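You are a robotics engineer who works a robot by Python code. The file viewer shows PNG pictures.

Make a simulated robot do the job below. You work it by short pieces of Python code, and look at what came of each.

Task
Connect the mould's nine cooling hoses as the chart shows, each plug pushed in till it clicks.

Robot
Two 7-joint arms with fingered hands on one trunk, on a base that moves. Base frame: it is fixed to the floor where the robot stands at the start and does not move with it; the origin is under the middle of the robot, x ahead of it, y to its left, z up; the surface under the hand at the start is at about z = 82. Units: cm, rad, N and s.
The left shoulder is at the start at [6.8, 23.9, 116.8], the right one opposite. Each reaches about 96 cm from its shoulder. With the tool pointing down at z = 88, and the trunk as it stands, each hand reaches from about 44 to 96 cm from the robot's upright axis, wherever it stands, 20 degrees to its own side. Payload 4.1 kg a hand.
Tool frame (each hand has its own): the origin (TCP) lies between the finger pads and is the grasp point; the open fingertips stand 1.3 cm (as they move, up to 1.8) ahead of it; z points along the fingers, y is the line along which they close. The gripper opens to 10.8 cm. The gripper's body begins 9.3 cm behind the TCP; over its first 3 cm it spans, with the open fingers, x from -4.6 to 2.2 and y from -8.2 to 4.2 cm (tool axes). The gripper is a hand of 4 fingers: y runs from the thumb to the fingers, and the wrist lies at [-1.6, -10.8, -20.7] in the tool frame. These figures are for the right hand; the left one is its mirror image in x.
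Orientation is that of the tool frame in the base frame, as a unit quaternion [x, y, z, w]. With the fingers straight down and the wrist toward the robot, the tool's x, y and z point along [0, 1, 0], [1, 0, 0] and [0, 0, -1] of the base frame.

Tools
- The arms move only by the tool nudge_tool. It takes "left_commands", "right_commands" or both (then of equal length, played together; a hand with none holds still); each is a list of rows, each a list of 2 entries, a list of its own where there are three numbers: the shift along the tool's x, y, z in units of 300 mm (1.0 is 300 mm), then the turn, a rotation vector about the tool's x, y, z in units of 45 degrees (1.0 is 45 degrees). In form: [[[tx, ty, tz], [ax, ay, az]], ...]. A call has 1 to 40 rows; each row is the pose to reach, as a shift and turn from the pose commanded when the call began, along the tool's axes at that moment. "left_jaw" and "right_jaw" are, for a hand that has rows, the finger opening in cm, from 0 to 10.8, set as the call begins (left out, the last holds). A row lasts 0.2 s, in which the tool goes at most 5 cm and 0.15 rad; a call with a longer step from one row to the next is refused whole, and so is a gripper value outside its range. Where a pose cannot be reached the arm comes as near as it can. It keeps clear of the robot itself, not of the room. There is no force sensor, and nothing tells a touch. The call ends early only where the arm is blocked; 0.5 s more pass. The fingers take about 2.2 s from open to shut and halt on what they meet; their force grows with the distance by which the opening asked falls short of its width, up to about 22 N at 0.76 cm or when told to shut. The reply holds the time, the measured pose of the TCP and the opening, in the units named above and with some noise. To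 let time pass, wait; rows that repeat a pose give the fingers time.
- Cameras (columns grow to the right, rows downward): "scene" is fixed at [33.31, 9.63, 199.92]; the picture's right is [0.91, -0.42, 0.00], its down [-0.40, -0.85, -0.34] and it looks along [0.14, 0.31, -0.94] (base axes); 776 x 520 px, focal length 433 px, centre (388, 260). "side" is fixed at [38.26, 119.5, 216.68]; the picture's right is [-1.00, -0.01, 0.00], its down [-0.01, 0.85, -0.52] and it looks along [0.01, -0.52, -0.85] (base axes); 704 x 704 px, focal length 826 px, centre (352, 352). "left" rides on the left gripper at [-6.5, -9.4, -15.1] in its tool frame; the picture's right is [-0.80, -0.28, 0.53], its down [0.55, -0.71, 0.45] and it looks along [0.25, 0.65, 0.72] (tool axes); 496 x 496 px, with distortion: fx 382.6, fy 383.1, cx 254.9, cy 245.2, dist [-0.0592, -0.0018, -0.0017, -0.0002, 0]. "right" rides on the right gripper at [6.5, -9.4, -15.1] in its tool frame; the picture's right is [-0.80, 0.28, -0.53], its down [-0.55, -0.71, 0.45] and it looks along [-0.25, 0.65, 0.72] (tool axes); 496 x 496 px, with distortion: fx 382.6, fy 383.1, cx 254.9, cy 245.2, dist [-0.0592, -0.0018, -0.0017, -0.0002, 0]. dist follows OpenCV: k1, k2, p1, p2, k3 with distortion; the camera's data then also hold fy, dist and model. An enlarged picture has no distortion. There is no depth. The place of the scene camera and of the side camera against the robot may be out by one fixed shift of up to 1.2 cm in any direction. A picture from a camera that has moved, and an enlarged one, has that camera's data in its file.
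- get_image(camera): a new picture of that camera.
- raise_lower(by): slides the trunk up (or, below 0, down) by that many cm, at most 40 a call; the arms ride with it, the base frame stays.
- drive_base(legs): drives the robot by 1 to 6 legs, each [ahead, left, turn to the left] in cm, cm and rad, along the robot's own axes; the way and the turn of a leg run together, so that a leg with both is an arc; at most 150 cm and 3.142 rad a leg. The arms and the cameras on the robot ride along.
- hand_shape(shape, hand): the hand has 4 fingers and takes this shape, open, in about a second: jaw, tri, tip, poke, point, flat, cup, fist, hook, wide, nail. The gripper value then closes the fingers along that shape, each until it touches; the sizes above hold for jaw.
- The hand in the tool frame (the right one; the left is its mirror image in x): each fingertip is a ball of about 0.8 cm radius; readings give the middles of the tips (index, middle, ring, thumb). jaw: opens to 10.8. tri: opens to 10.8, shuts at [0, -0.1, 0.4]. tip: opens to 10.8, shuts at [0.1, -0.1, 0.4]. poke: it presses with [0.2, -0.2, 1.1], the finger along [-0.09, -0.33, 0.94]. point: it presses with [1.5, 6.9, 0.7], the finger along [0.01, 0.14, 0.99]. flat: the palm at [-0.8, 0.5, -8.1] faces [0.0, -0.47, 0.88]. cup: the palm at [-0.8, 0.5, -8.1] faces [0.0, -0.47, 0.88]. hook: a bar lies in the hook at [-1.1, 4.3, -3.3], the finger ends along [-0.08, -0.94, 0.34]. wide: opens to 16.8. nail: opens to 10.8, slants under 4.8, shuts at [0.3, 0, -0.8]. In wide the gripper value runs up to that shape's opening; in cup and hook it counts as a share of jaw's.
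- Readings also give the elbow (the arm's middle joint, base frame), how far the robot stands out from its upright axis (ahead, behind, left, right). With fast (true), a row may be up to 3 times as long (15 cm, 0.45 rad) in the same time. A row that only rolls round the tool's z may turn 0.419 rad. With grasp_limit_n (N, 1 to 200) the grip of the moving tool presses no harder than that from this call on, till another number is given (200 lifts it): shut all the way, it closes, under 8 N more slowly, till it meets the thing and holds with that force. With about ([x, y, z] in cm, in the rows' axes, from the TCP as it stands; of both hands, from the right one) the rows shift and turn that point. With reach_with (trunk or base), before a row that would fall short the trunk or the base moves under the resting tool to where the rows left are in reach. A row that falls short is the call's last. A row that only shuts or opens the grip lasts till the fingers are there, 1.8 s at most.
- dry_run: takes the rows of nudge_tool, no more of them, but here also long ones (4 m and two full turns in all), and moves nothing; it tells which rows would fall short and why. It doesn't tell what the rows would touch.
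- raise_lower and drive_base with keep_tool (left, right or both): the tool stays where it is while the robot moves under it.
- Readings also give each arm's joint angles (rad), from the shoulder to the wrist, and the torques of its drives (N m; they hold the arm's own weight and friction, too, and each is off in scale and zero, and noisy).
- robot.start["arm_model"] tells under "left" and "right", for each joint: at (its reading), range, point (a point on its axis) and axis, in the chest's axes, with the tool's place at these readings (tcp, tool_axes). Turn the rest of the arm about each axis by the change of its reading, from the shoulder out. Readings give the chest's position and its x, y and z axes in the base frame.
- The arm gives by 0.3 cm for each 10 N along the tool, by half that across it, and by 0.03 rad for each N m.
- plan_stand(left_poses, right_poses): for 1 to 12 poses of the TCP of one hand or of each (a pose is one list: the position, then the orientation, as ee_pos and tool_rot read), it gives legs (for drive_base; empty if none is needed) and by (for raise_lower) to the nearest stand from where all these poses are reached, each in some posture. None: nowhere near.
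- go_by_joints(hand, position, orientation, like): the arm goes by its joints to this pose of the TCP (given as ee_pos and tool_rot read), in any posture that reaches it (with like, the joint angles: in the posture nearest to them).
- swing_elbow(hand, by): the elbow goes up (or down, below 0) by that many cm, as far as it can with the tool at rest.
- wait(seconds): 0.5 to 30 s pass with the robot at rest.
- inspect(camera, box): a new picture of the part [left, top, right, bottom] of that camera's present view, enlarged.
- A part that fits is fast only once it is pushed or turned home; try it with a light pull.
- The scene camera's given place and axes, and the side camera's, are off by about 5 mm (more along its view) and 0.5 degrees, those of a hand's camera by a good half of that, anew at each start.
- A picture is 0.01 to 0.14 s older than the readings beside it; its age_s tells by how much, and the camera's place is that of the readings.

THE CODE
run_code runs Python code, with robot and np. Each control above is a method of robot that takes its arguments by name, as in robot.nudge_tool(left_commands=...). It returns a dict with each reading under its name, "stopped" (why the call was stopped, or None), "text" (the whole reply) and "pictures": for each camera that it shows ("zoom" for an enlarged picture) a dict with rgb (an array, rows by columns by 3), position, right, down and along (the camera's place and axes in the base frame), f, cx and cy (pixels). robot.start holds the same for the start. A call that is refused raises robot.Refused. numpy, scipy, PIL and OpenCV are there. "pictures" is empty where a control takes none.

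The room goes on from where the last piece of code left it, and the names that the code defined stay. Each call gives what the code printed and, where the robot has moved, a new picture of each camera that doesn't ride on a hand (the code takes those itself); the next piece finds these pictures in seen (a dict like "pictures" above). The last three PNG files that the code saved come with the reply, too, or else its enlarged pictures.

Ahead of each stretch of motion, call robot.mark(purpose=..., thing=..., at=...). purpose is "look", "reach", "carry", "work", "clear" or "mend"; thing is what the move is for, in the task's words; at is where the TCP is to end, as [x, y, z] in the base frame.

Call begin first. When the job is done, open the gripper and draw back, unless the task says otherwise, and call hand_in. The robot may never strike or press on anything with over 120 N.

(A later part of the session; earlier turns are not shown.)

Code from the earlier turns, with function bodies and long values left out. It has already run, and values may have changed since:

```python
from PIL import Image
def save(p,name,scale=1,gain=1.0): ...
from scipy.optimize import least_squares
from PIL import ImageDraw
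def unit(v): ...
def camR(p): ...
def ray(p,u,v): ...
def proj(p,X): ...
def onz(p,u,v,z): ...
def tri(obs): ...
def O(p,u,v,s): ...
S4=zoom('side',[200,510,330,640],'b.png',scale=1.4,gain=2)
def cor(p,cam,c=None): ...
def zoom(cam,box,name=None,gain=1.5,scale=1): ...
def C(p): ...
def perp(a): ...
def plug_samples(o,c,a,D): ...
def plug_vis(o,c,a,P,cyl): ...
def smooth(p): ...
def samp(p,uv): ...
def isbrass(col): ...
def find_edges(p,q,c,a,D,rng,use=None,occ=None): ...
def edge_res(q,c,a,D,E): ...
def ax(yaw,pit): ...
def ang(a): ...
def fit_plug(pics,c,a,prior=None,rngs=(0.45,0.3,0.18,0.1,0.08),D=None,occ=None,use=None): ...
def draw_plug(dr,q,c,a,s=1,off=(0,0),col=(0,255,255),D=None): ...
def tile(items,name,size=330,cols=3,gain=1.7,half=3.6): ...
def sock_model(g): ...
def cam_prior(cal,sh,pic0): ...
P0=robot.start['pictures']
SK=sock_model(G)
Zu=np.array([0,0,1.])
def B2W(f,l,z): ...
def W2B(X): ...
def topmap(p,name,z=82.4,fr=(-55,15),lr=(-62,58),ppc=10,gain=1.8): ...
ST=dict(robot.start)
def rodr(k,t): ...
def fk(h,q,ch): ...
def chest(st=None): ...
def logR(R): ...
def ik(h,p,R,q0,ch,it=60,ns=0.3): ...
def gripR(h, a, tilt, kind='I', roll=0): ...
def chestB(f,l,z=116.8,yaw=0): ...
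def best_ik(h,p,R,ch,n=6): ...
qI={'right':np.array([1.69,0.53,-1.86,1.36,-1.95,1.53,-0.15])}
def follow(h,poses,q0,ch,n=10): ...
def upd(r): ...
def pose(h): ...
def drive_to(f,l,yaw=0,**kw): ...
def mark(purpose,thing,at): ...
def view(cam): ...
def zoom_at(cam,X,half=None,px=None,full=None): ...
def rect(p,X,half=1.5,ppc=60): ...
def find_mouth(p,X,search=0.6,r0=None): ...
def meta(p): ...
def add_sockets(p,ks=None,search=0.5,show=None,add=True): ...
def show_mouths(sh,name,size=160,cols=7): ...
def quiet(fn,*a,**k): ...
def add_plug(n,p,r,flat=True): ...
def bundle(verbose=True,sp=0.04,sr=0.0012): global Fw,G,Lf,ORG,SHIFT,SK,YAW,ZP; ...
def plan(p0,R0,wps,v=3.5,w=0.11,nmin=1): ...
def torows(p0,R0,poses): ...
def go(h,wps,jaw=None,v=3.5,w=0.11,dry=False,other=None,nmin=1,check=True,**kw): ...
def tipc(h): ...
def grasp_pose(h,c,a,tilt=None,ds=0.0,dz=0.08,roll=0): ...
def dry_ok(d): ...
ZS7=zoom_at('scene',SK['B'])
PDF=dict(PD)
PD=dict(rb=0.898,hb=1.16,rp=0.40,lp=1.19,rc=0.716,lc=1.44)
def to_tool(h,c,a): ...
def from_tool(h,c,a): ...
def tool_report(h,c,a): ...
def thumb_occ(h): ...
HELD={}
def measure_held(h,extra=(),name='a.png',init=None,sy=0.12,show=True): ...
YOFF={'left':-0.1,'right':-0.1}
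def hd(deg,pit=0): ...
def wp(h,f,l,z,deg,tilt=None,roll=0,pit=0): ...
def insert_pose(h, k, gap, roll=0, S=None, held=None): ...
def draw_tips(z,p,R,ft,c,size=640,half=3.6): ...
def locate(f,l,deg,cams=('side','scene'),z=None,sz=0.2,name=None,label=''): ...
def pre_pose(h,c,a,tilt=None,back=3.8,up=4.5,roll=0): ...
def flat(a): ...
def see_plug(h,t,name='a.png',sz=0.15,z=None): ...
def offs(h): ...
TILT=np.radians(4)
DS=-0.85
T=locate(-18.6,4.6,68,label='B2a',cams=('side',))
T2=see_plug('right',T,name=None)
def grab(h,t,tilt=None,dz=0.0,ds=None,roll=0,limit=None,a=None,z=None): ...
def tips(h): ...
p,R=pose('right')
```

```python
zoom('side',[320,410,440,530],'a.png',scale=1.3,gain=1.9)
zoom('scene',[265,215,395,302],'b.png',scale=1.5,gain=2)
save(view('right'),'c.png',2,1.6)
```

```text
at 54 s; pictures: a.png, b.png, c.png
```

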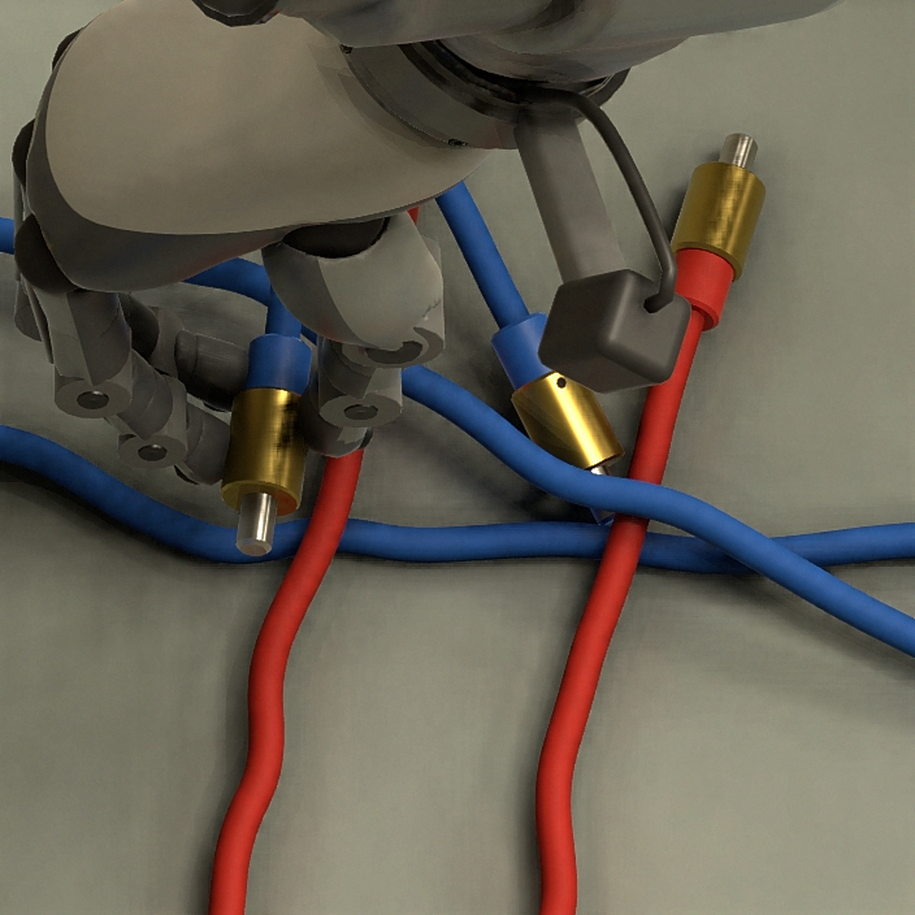

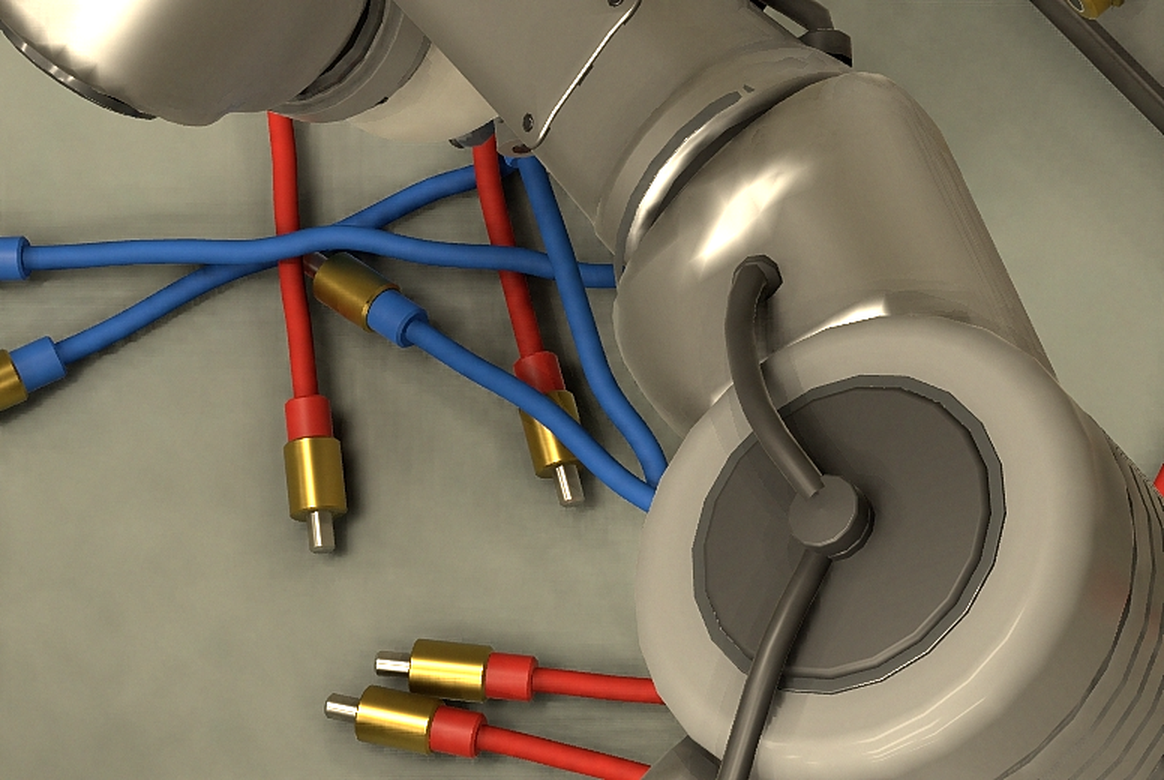

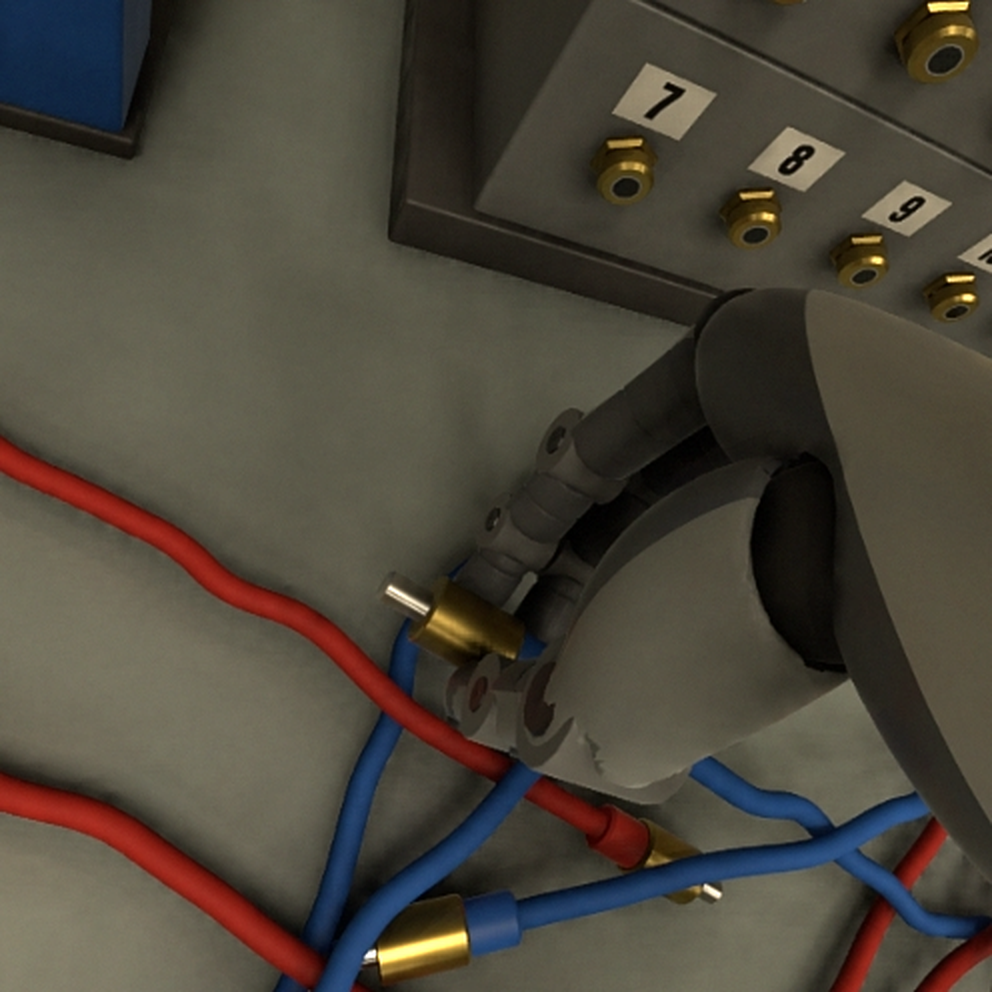

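```python
def fit_held(h,z,extras,c,a,y0,sy,occ,rngs=(0.4,0.25,0.15,0.08,0.05),so=0.13):
    p,R=pose(h);a0=unit(a);e1,e2=perp(a0);x=np.r_[c,0,0,0,0,0];A=lambda x:unit(a0+x[3]*e1+x[4]*e2);q=C(z);qs=[C(e) for e in extras]
    for rg in rngs:
        E=find_edges(z,q,x[:3],A(x),PD,rg,['bs','bf','br','ps','pf','cs'],occ)
        Es=[find_edges(e,qq,x[:3]+x[5:],A(x),PDF,max(rg,0.1),None,occ) for e,qq in zip(extras,qs)]
        def f(x):
            r=np.concatenate([edge_res(q,x[:3],A(x),PD,E)]+[edge_res(qq,x[:3]+x[5:],A(x),PDF,EE) for qq,EE in zip(qs,Es)])
            k=0.8+rg*6;r=np.sign(r)*k*np.sqrt(np.log1p((r/k)**2))
            return np.r_[r,((R.T@(x[:3]-p))[1]-y0)/sy,(x[:3]-c)*0.5,x[3:5]*2,x[5:]/so]
        s=least_squares(f,x,x_scale=[1,1,1,.3,.3,1,1,1]);x=s.x
    res=edge_res(q,x[:3],A(x),PD,E)/E['w'][E['ok']]
    inx=[int((np.abs(edge_res(qq,x[:3]+x[5:],A(x),PDF,EE)/EE['w'][EE['ok']])<0.8).sum()) for qq,EE in zip(qs,Es)]
    return dict(c=x[:3],a=A(x),off=x[5:],E=E,res=res,inl=int((np.abs(res)<0.9).sum()),n=len(res),inx=inx,sd=np.sqrt(np.diag(np.linalg.inv(s.jac.T@s.jac))))
def measure_held(h,extra=(),name='a.png',sy=0.15,show=True):
    i,th=tips(h);mid=(i+th)/2;p,R=pose(h);ct,at=HELD[h];y0=mid[1]+YOFF[h]
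    c,a=from_tool(h,ct+np.array([0,y0-ct[1],0]),at);z=zoom_at(h,c+a*0.2,half=3.3);occ=thumb_occ(h)
    ex=[zoom_at(k,c+a,half=4) for k in extra];best=None;dn=np.cross(a,R[:,1])
    for dx,dz,dt in((0,0,0),(0.3,0,0),(-0.3,0,0),(0,0.4,0),(0,-0.4,0),(0,0,0.15),(0,0,-0.15)):
        t=fit_held(h,z,ex,c+a*dx+dn*dz,rodr(R[:,1],dt)@a,y0,sy,occ)
        if best is None or t['inl']+0.5*sum(t['inx'])>best['inl']+0.5*sum(best['inx']): best=t
        if t['inl']>=0.85*t['n'] and t['inl']>=42: break
    t=best;print('  held: inl',t['inl'],'/',t['n'],t['inx'],'off',t['off'],'sd',t['sd'][:5],'w',ST[h+'_gripper_width'])
    HELD[h]=tool_report(h,t['c'],t['a']);offs(h);t['pics']=[z]+ex
    if show: tile([(z,t['c'],t['a'])]+[(e,t['c']+t['off'],t['a']) for e in ex],name,size=520 if len(ex)<2 else 420,half=3.6)
    return t
t=measure_held('right',name='a.png')
t=measure_held('right',name='b.png',extra=['side'])
z=t['pics'][0];im=Image.fromarray(np.clip(z['rgb']*2.0,0,255).astype(np.uint8)).resize((1240,1240),Image.LANCZOS);dr=ImageDraw.Draw(im)
for e,r_ in zip(t['E']['e'][t['E']['ok']],t['res']): u,v=e*2.5;dr.ellipse([u-2,v-2,u+2,v+2],fill=(0,255,0) if abs(r_)<0.9 else (255,0,255))
im.crop([100,200,1100,1000]).save('c.png');print(t['res'].round(1),t['E']['K'][t['E']['ok']])
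```

```text
held: inl 33 / 56 [] off [0. 0. 0.] sd [0.028 0.021 0.071 0.013 0.032] w 0.97
  in tool: c [0.728 0.066 0.695] tilt -0.7 yaw -2.7 | bench [-14.828  18.504  87.269] hd 67.7 pitch 5.4
  offset from the tips: along 0.70 y 0.15 outward 0.34
  held: inl 32 / 55 [37] off [-0.029  0.08   0.008] sd [0.026 0.02  0.066 0.006 0.015] w 0.97
  in tool: c [0.775 0.002 0.596] tilt 3.3 yaw -0.1 | bench [-14.853  18.559  87.381] hd 65.9 pitch 1.0
  offset from the tips: along 0.77 y 0.08 outward 0.19
[-0.3  2.6  2.6  1.2  0.7 -0.4  0.4 -0.2  0.3 -0.1 -0.2  0.2  1.4  0.5  3.3 -0.5  2.6  3.4  3.3  3.8  3.3  3.8  2.3  1.3 -0.3 -0.5 -1.3  0.  -0.2 -0.5 -0.8
 -0.4 -0.2  0.1 -0.   0.2 -0.  -0.   0.   0.   0.2 -1.1 -0.8 -0.7 -0.7 -1.2 -1.1 -1.2  1.7  4.  -0.7  4.2  1.5 -0.8 -0.9] ['bs' 'bs' 'bs' 'bs' 'bs' 'bs' 'bs' 'bs' 'bs' 'bs' 'bs' 'bs' 'bs' 'bs' 'bs' 'bs' 'bs' 'bs' 'bs' 'bs' 'bs' 'bs' 'bs' 'bs' 'br' 'br' 'br' 'bf' 'bf' 'bf' 'bf'
 'bf' 'bf' 'bf' 'ps' 'ps' 'ps' 'ps' 'ps' 'ps' 'ps' 'ps' 'ps' 'ps' 'ps' 'ps' 'ps' 'ps' 'pf' 'pf' 'pf' 'pf' 'pf' 'cs' 'cs']
at 54 s; pictures: a.png, b.png, c.png
```

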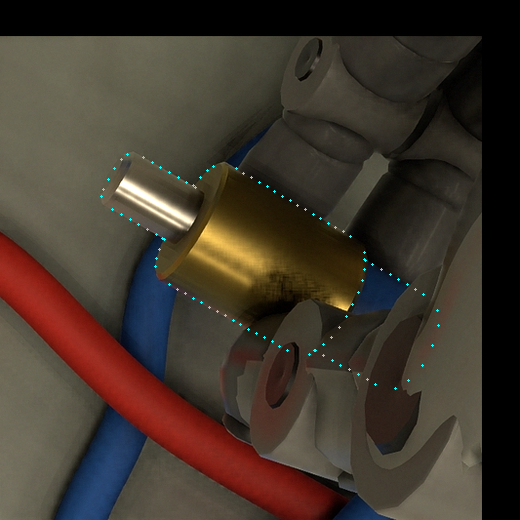

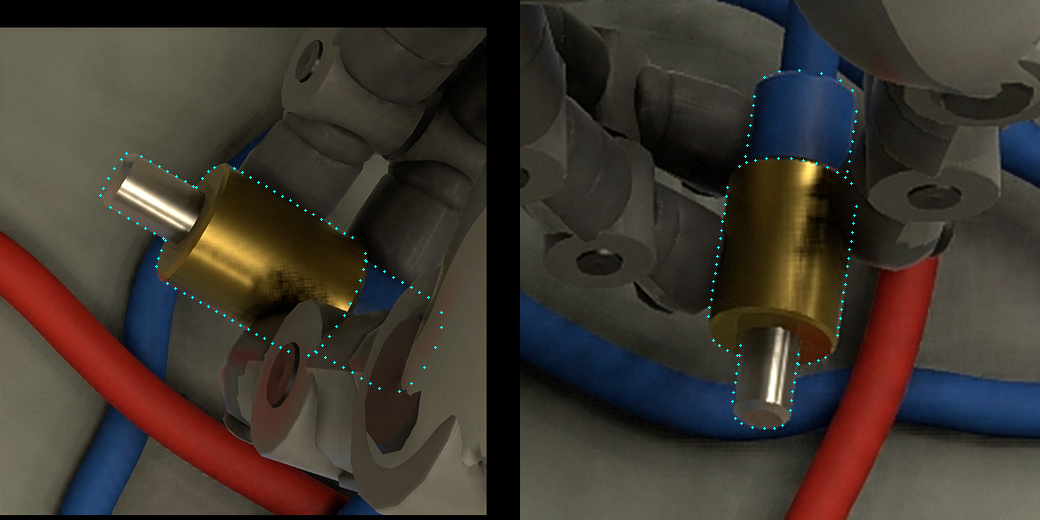

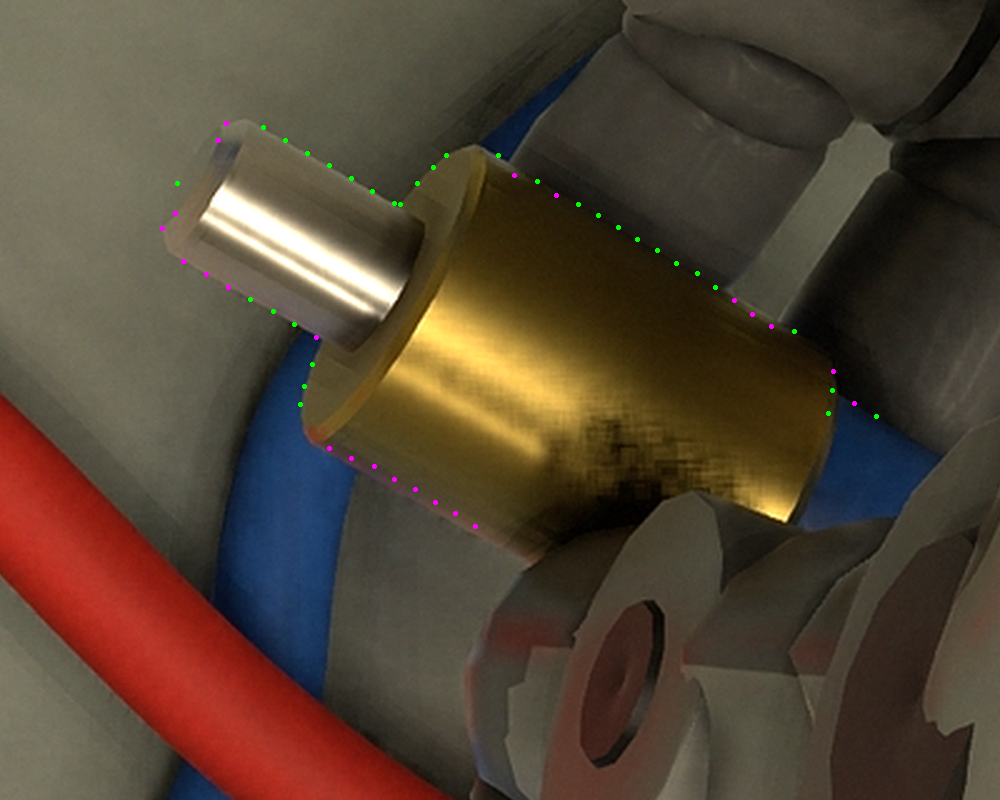

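```python
import inspect as _i
def find_edges(p,q,c,a,D,rng,use=None,occ=None):
    o=q['position'];P,T,K,cyl=plug_samples(o,c,a,D); ok=plug_vis(o,c,a,P,cyl)
    if occ is not None: ok&=~occ(o,P)
    uv=proj(q,P); t=proj(q,P+0.01*T)-uv; t/=np.linalg.norm(t,axis=1)[:,None]; n=np.stack([-t[:,1],t[:,0]],1)
    side=np.char.endswith(K,'s')
    inn=np.where(side[:,None],proj(q,c+a*((P-c)@a)[:,None])-uv,proj(q,P-a*np.sign((P-c)@a)[:,None]*0.1)-uv)
    n*=np.where((n*inn).sum(1)>0,-1,1)[:,None]
    ppc=q['f']/((c-o)@q['along']); m=max(2.5,rng*ppc); ds=np.arange(-m-1,m+1.01,0.5)
    pts=uv[:,None,:]+n[:,None,:]*ds[None,:,None]; col=samp(p,pts);near=ppc>50;fine=near and rng<0.1
    wc=0.45 if fine else 1.2
    lg=np.log(col+6); feat=np.concatenate([np.sqrt(col)*0.25,(lg[...,1:2]-lg[...,2:3])*wc,(lg[...,0:1]-lg[...,1:2])*wc],-1)
    g=np.linalg.norm(feat[:,2:]-feat[:,:-2],axis=-1); dd=ds[1:-1]
    off=max(2.0,0.07*ppc);mid=pts[:,1:-1];N=n[:,None,:]
    bi=isbrass(samp(p,mid-N*off)); bo=isbrass(samp(p,mid+N*off))
    bi2=bi|(isbrass(samp(p,mid-N*0.18*ppc))&near)
    isb=np.char.startswith(K,'b')[:,None]
    g=g*np.where(isb,np.where(bi2,np.where(bo,0.25,1),0.0),np.where(bi|bo,0.0,1))
    gw=g*np.exp(-0.5*(dd/(m*0.9))**2)
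    if fine: gw=gw*np.where(isb&side[:,None],np.exp(0.12*dd.clip(-4,2)),1)
    i=np.clip(gw.argmax(1),1,len(dd)-2); ar=np.arange(len(P))
    g0,g1,g2=g[ar,i-1],g[ar,i],g[ar,i+1]; den=g0-2*g1+g2
    sub=np.where((den<-1e-6)&(g0>0)&(g2>0),0.5*(g0-g2)/np.where(den<-1e-6,den,-1),0).clip(-1,1)
    e=uv+n*(dd[i]+0.5*sub)[:,None];H,W=p['rgb'].shape[:2]
    ok&=(g1>0.03)&(uv[:,0]>4)&(uv[:,0]<W-4)&(uv[:,1]>4)&(uv[:,1]<H-4)
    if use is not None: ok&=np.isin(K,use)
    wt=np.where(np.char.startswith(K,'b'),1,0.9 if near else 0.5)*np.minimum(1,g1/0.1)
    return dict(ok=ok,e=e,n=n,w=wt,K=K,ppc=ppc)
YOFF={'left':-0.02,'right':-0.02}
def yplug(h): f=np.array(ST[h+'_fingertips']);return (f[0,1]+f[1,1]+f[3,1]-1.52)/3+YOFF[h]
def measure_held(h,extra=(),name='a.png',sy=0.04,show=True):
    p,R=pose(h);ct,at=HELD[h];y0=yplug(h)
    c,a=from_tool(h,ct+np.array([0,y0-ct[1],0]),at);z=zoom_at(h,c+a*0.2,half=3.3);occ=thumb_occ(h)
    ex=[zoom_at(k,c+a,half=4) for k in extra];best=None;dn=np.cross(a,R[:,1])
    for dx,dz,dt in((0,0,0),(0,0.3,0),(0,-0.3,0),(0.3,0,0),(-0.3,0,0),(0,0,0.15),(0,0,-0.15)):
        t=fit_held(h,z,ex,c+a*dx+dn*dz,rodr(R[:,1],dt)@a,y0,sy,occ)
        if best is None or t['inl']+0.5*sum(t['inx'])>best['inl']+0.5*sum(best['inx']): best=t
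        if t['inl']>=0.8*t['n'] and t['inl']>=42: break
    t=best;print('  held: inl',t['inl'],'/',t['n'],t['inx'],'off',t['off'],'sd',t['sd'][:5],'y0 %.2f'%y0,'w',ST[h+'_gripper_width'])
    HELD[h]=tool_report(h,t['c'],t['a']);offs(h);t['pics']=[z]+ex
    if show: tile([(z,t['c'],t['a'])]+[(e,t['c']+t['off'],t['a']) for e in ex],name,size=520 if len(ex)<2 else 420,half=3.6)
    return t
t=measure_held('right',show=False)
t=measure_held('right',show=False,extra=['side'])
mark('carry','blue hose to socket C',B2W(-15,16,100))
r=go('right',[wp('right',-15.3,15.5,93,66,roll=12,pit=10),wp('right',-15,16,100,62,roll=15,pit=20)],v=3)
t=measure_held('right',name='a.png',extra=['side'])
zoom('side',[230,290,500,560],'b.png',scale=1.4,gain=1.8)
zoom('scene',[250,200,460,390],'c.png',scale=1.5,gain=2)
```

```text
held: inl 49 / 55 [] off [0. 0. 0.] sd [0.015 0.013 0.04  0.008 0.02 ] y0 -0.18 w 0.97
  in tool: c [ 0.8   -0.087  0.456] tilt 0.6 yaw -1.8 | bench [-14.906  18.598  87.535] hd 67.0 pitch 3.9
  offset from the tips: along 0.78 y -0.01 outward 0.08
  held: inl 46 / 55 [34] off [ 0.058  0.119 -0.014] sd [0.016 0.013 0.042 0.006 0.014] y0 -0.18 w 0.97
  in tool: c [ 0.832 -0.125  0.396] tilt 3.0 yaw -0.2 | bench [-14.919  18.633  87.603] hd 65.9 pitch 1.2
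  offset from the tips: along 0.81 y -0.04 outward -0.02
right n=7 at [-14.869  16.283 100.17 ] err [0.131 0.283 0.17 ] rot [-0.001 -0.001 -0.001] w 0.97
  held: inl 38 / 55 [44] off [0.114 0.088 0.012] sd [0.013 0.006 0.041 0.004 0.01 ] y0 -0.18 w 0.97
  in tool: c [ 0.775 -0.145  0.373] tilt 1.7 yaw -0.6 | bench [-14.669  17.132 100.189] hd 62.0 pitch 22.3
  offset from the tips: along 0.76 y -0.07 outward -0.02
at 56 s; pictures: scene, side, a.png, b.png, c.png
```

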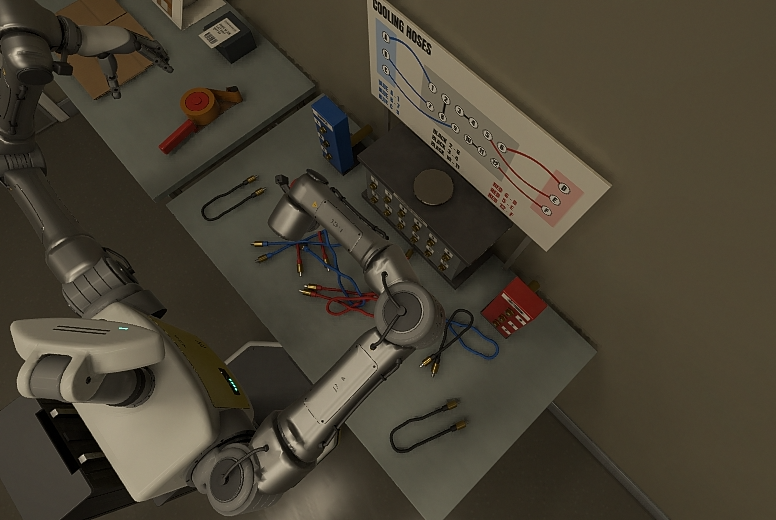

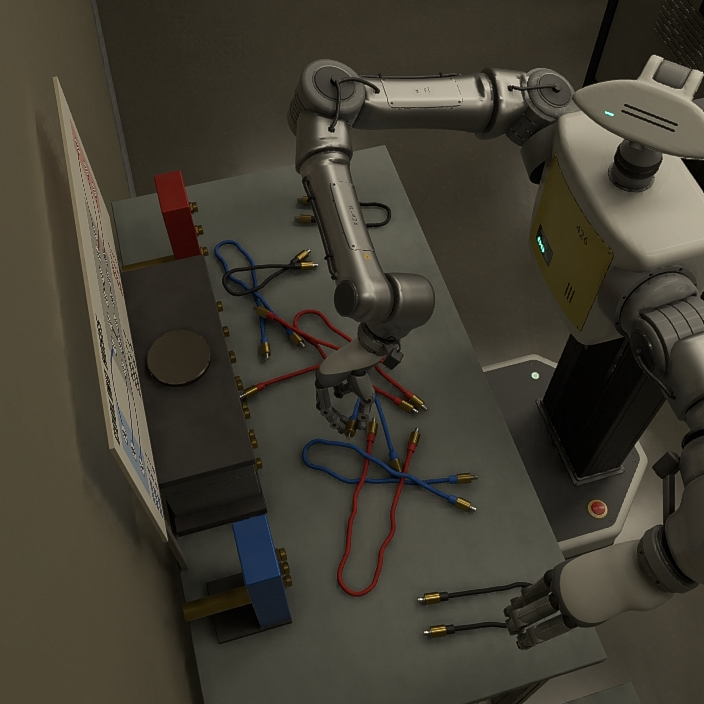

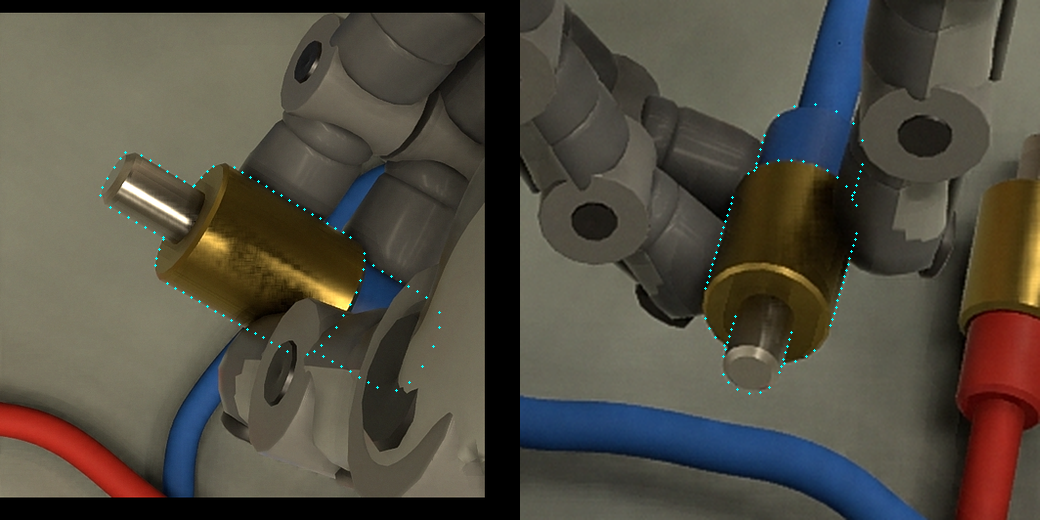

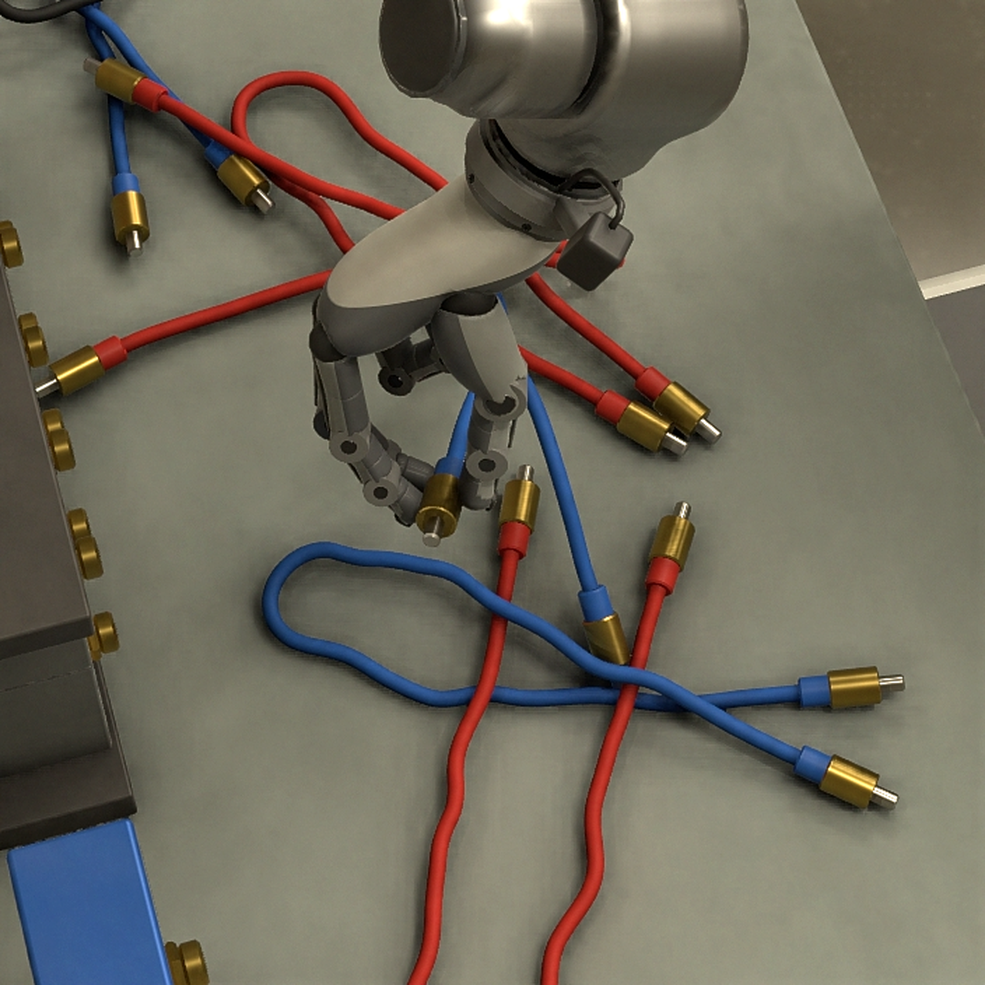

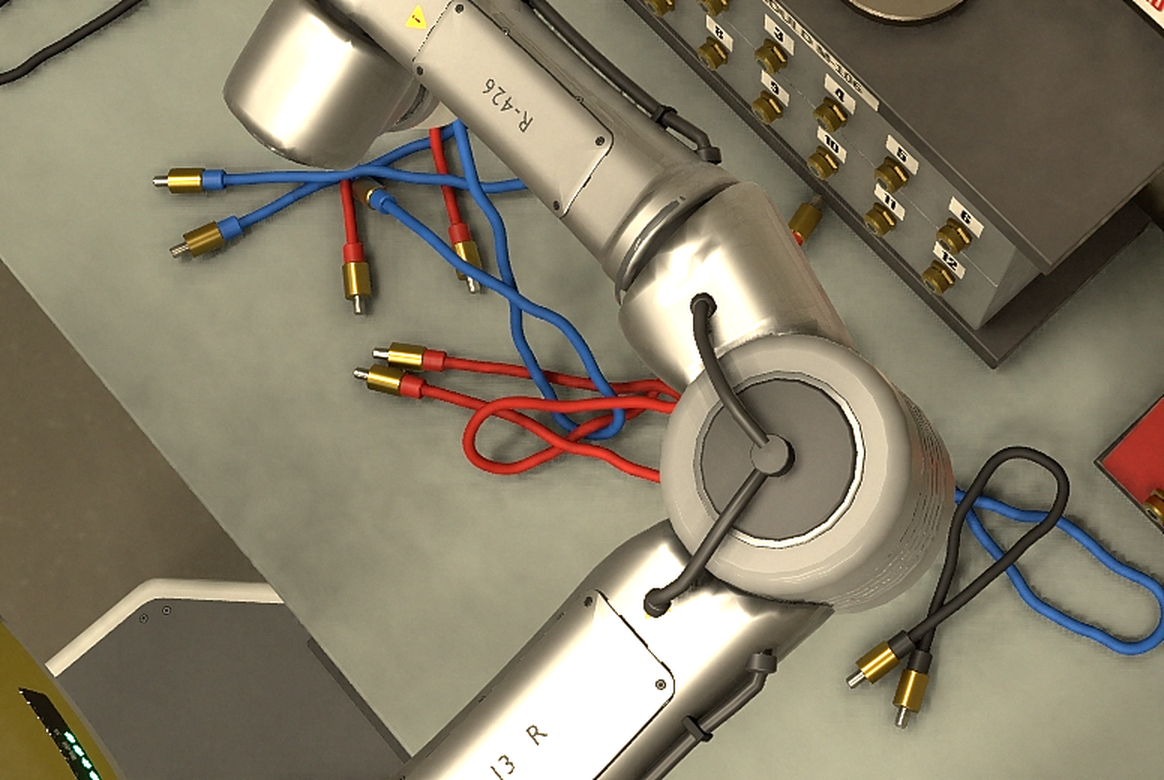

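```python
mark('carry','blue hose to socket C',B2W(-15,15,115))
r=go('right',[wp('right',-15,15,115,55,roll=18,pit=40)],v=3)
t=measure_held('right',show=False)
zoom('side',[230,270,500,540],'b.png',scale=1.4,gain=1.8)
zoom('scene',[230,180,460,390],'c.png',scale=1.5,gain=2)
```

```text
right n=7 at [-15.071  14.892 114.94 ] err [-0.071 -0.108 -0.06 ] rot [-0.006  0.002 -0.001] w 0.99
  held: inl 34 / 52 [] off [0. 0. 0.] sd [0.016 0.015 0.036 0.005 0.019] y0 -0.18 w 0.99
  in tool: c [ 0.836 -0.126  0.113] tilt -0.8 yaw -1.6 | bench [-14.806  15.508 115.467] hd 55.1 pitch 44.7
  offset from the tips: along 0.82 y -0.05 outward -0.24
at 58 s; pictures: scene, side, b.png, c.png
```

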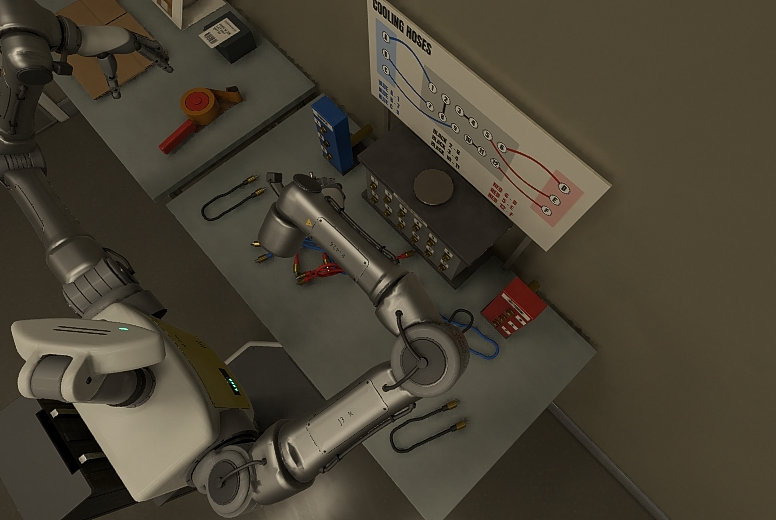

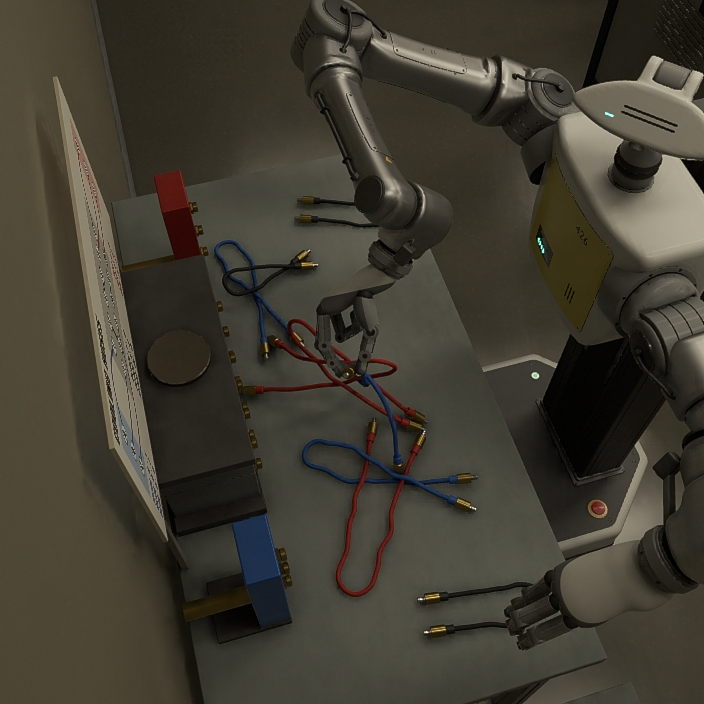

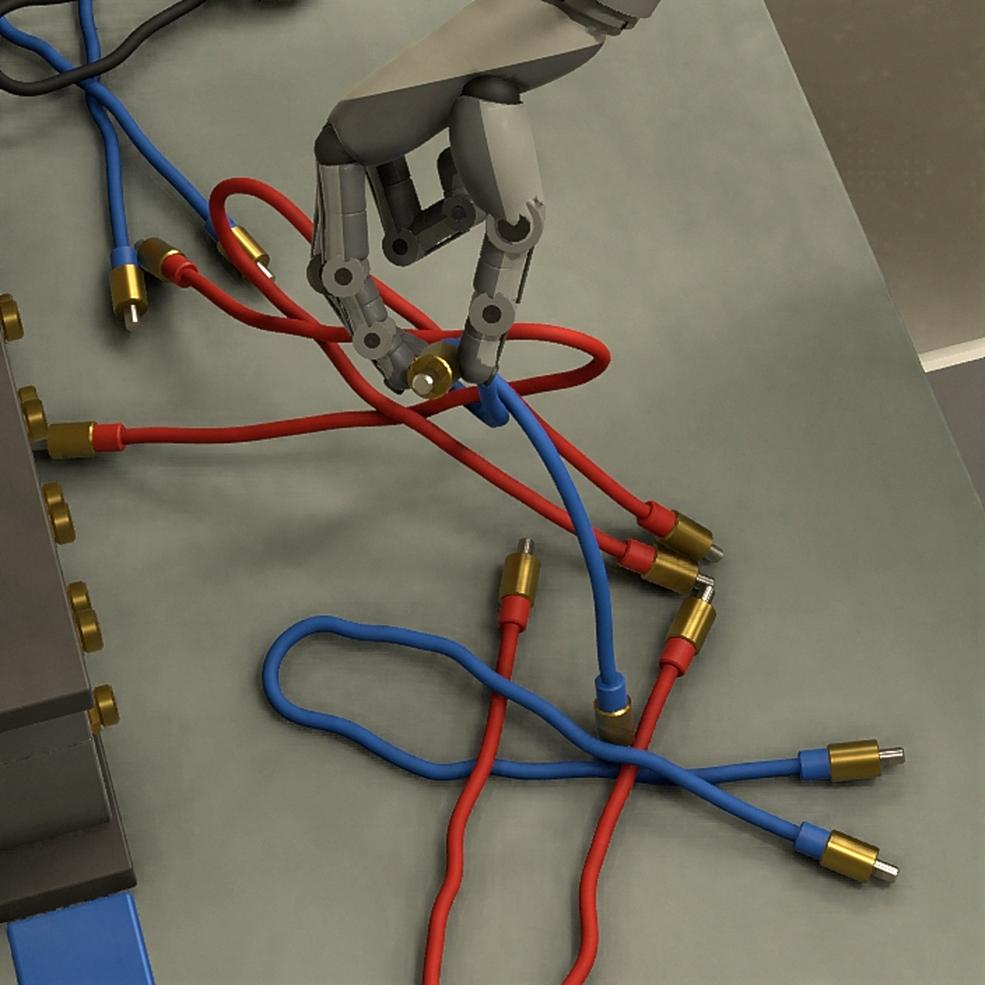

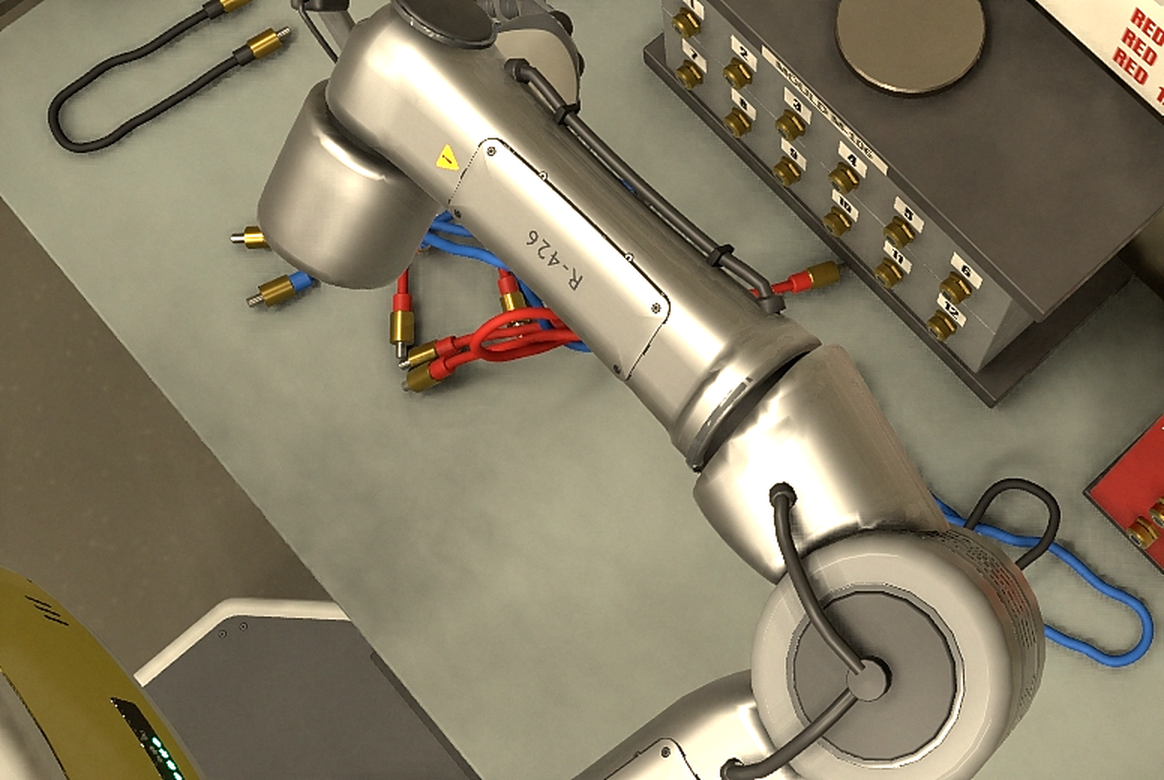

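```python
zoom('side',[300,320,420,440],'a.png',scale=1.4,gain=1.9)
zoom('scene',[270,225,400,312],'b.png',scale=1.5,gain=2)
save(view('right'),'c.png',2,1.6)
```

```text
at 58 s; pictures: a.png, b.png, c.png
```

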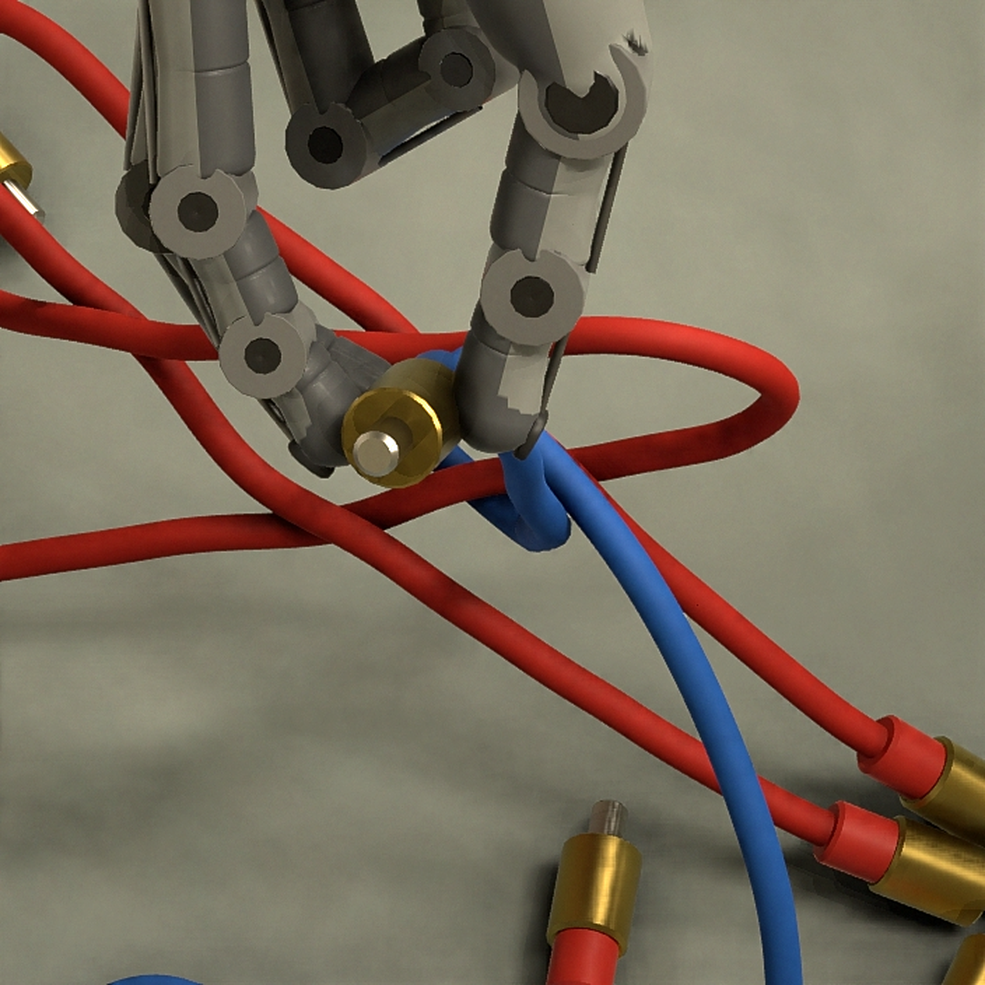

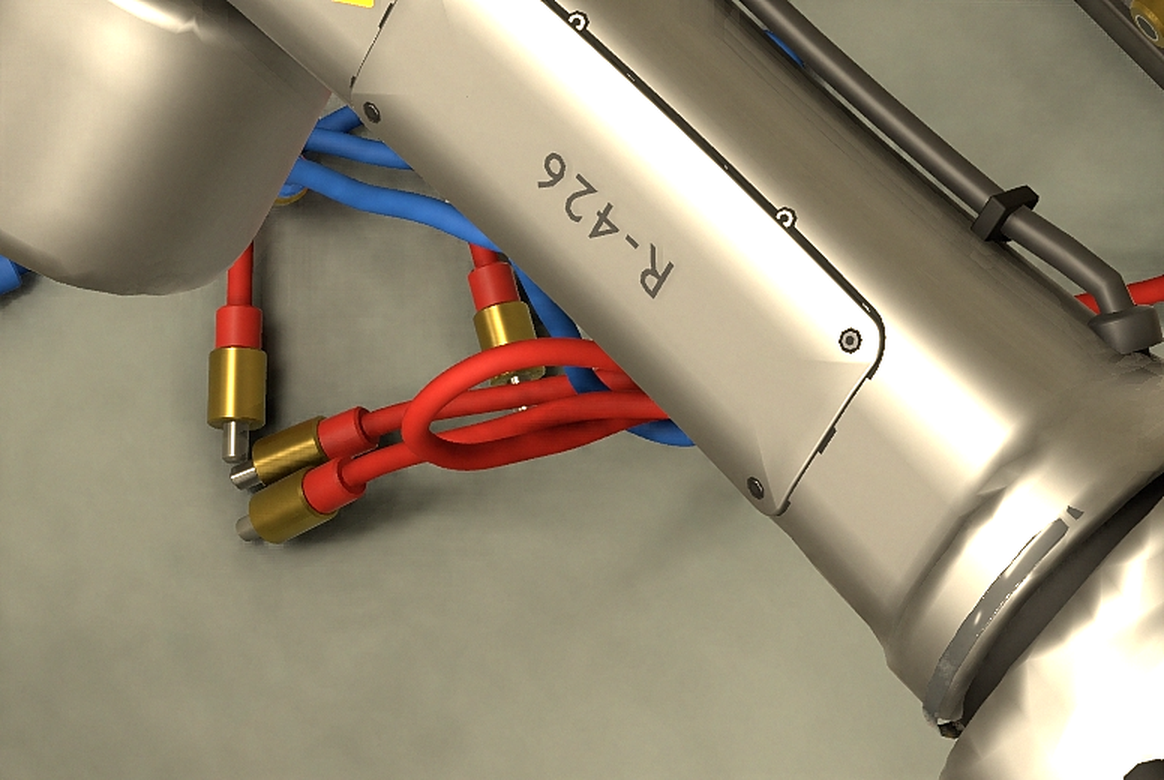

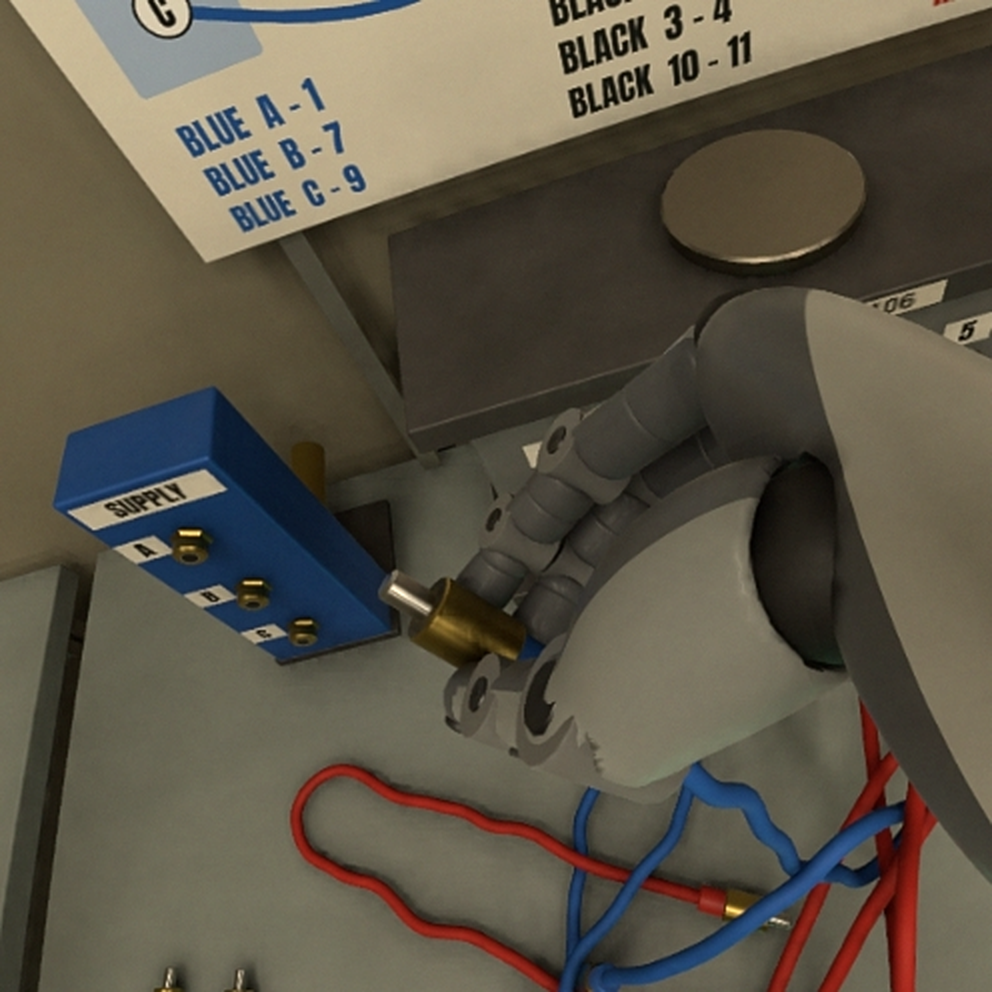

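```python
print(ST['right_joint angles'],ST['chest position'])
q0=np.array(ST['right_joint angles'])
for f_,l_,yw in((-68.5,0,0),(-68.5,8,0),(-66,12,0),(-66,18,0)):
    o=[]
    for s,roll in(('C',0),('C',60),('C',70),('B',60),('A',60),('7',15),('9',15),('12',15),('F',0),('F',60)):
        q,e,mg,ps,w=follow('right',[insert_pose('right',s,0,roll,held=(np.array([.8,-.15,.4]),np.array([np.cos(TILT),0,np.sin(TILT)])))],qI['right'],chestB(f_,l_,116.8,yw));o.append(f'{s}/{roll}:{mg:.2f}' if e<.01 else f'{s}/{roll}:-')
    print(f_,l_,' '.join(o))
V=view('right')
for k in 'ABC': add_sockets(zoom_at('right',SK[k],full=V),[k],search=0.5)
bundle(sp=0.08,sr=0.002)
X,e=tri([(C(P0['scene']),325,96),(C(S4),240/1.4,103/1.4)]);
for nm,(u,v),(u2,v2) in(('top front inner',(447,146),(503,38)),('top front outer',(318,18),(610,497)),('top back inner',(529,82),(241,103))):
    X,e=tri([(C(ZS7),u,v),(C(S4),u2/1.4,v2/1.4)]);print(nm,W2B(X),e)
```

```text
[1.923, 0.679, -1.302, 1.89, -1.902, 1.216, -0.604] [-8.04, 29.67, 116.17]
-68.5 0 C/0:- C/60:0.21 C/70:0.32 B/60:0.28 A/60:0.33 7/15:0.39 9/15:0.49 12/15:0.57 F/0:0.52 F/60:0.88
-68.5 8 C/0:- C/60:0.52 C/70:0.58 B/60:0.57 A/60:0.60 7/15:0.47 9/15:0.53 12/15:0.59 F/0:0.57 F/60:0.79
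-66 12 C/0:- C/60:0.67 C/70:0.72 B/60:0.71 A/60:0.75 7/15:0.51 9/15:0.56 12/15:0.61 F/0:0.59 F/60:0.78
-66 18 C/0:- C/60:0.82 C/70:0.86 B/60:0.86 A/60:0.90 7/15:0.54 9/15:0.58 12/15:0.63 F/0:0.65 F/60:0.67
  right A dl,dz [-0.154  0.242] r 0.481 sc 0.88 n 48 rms 0.002 ok
  right B dl,dz [-0.166  0.279] r 0.482 sc 0.76 n 48 rms 0.002 ok
  right C dl,dz [-0.177  0.317] r 0.484 sc 0.71 n 48 rms 0.004 ok
scene [-0.34   0.604 -0.413] [-10.486   5.881   7.884] sd [0.163 0.126 0.161] res 0.22
side [ 0.119 -0.582  0.213] [2.45  4.081 0.061] sd [0.235 0.223 0.191] res 0.44
left [ 0.287 -0.018 -0.179] [ 0.423  0.645 -3.821] sd [0.112 0.107 0.171] res 0.28
right [ 0.025 -0.036  0.002] [-5.289 -3.175 -0.8  ] sd [0.08  0.086 0.17 ] res 0.33
G [ 57.349  49.069  96.933   0.294   5.507   8.006  47.48   81.647 100.948  67.212  16.485 100.947   6.51 ] sd [0.128 0.086 0.147 0.002] ZP 82.89 stops rms [0.03  0.047 0.037 1.193 0.699 1.278]
top front inner [  1.52   29.575 106.197] [0.07, 0.07]
top front outer [  1.613  38.499 106.354] [0.03, 0.03]
top back inner [  6.341  29.562 106.399] [0.02, 0.02]
at 58 s; pictures: 190_zoom.png, 191_zoom.png, 192_zoom.png
```

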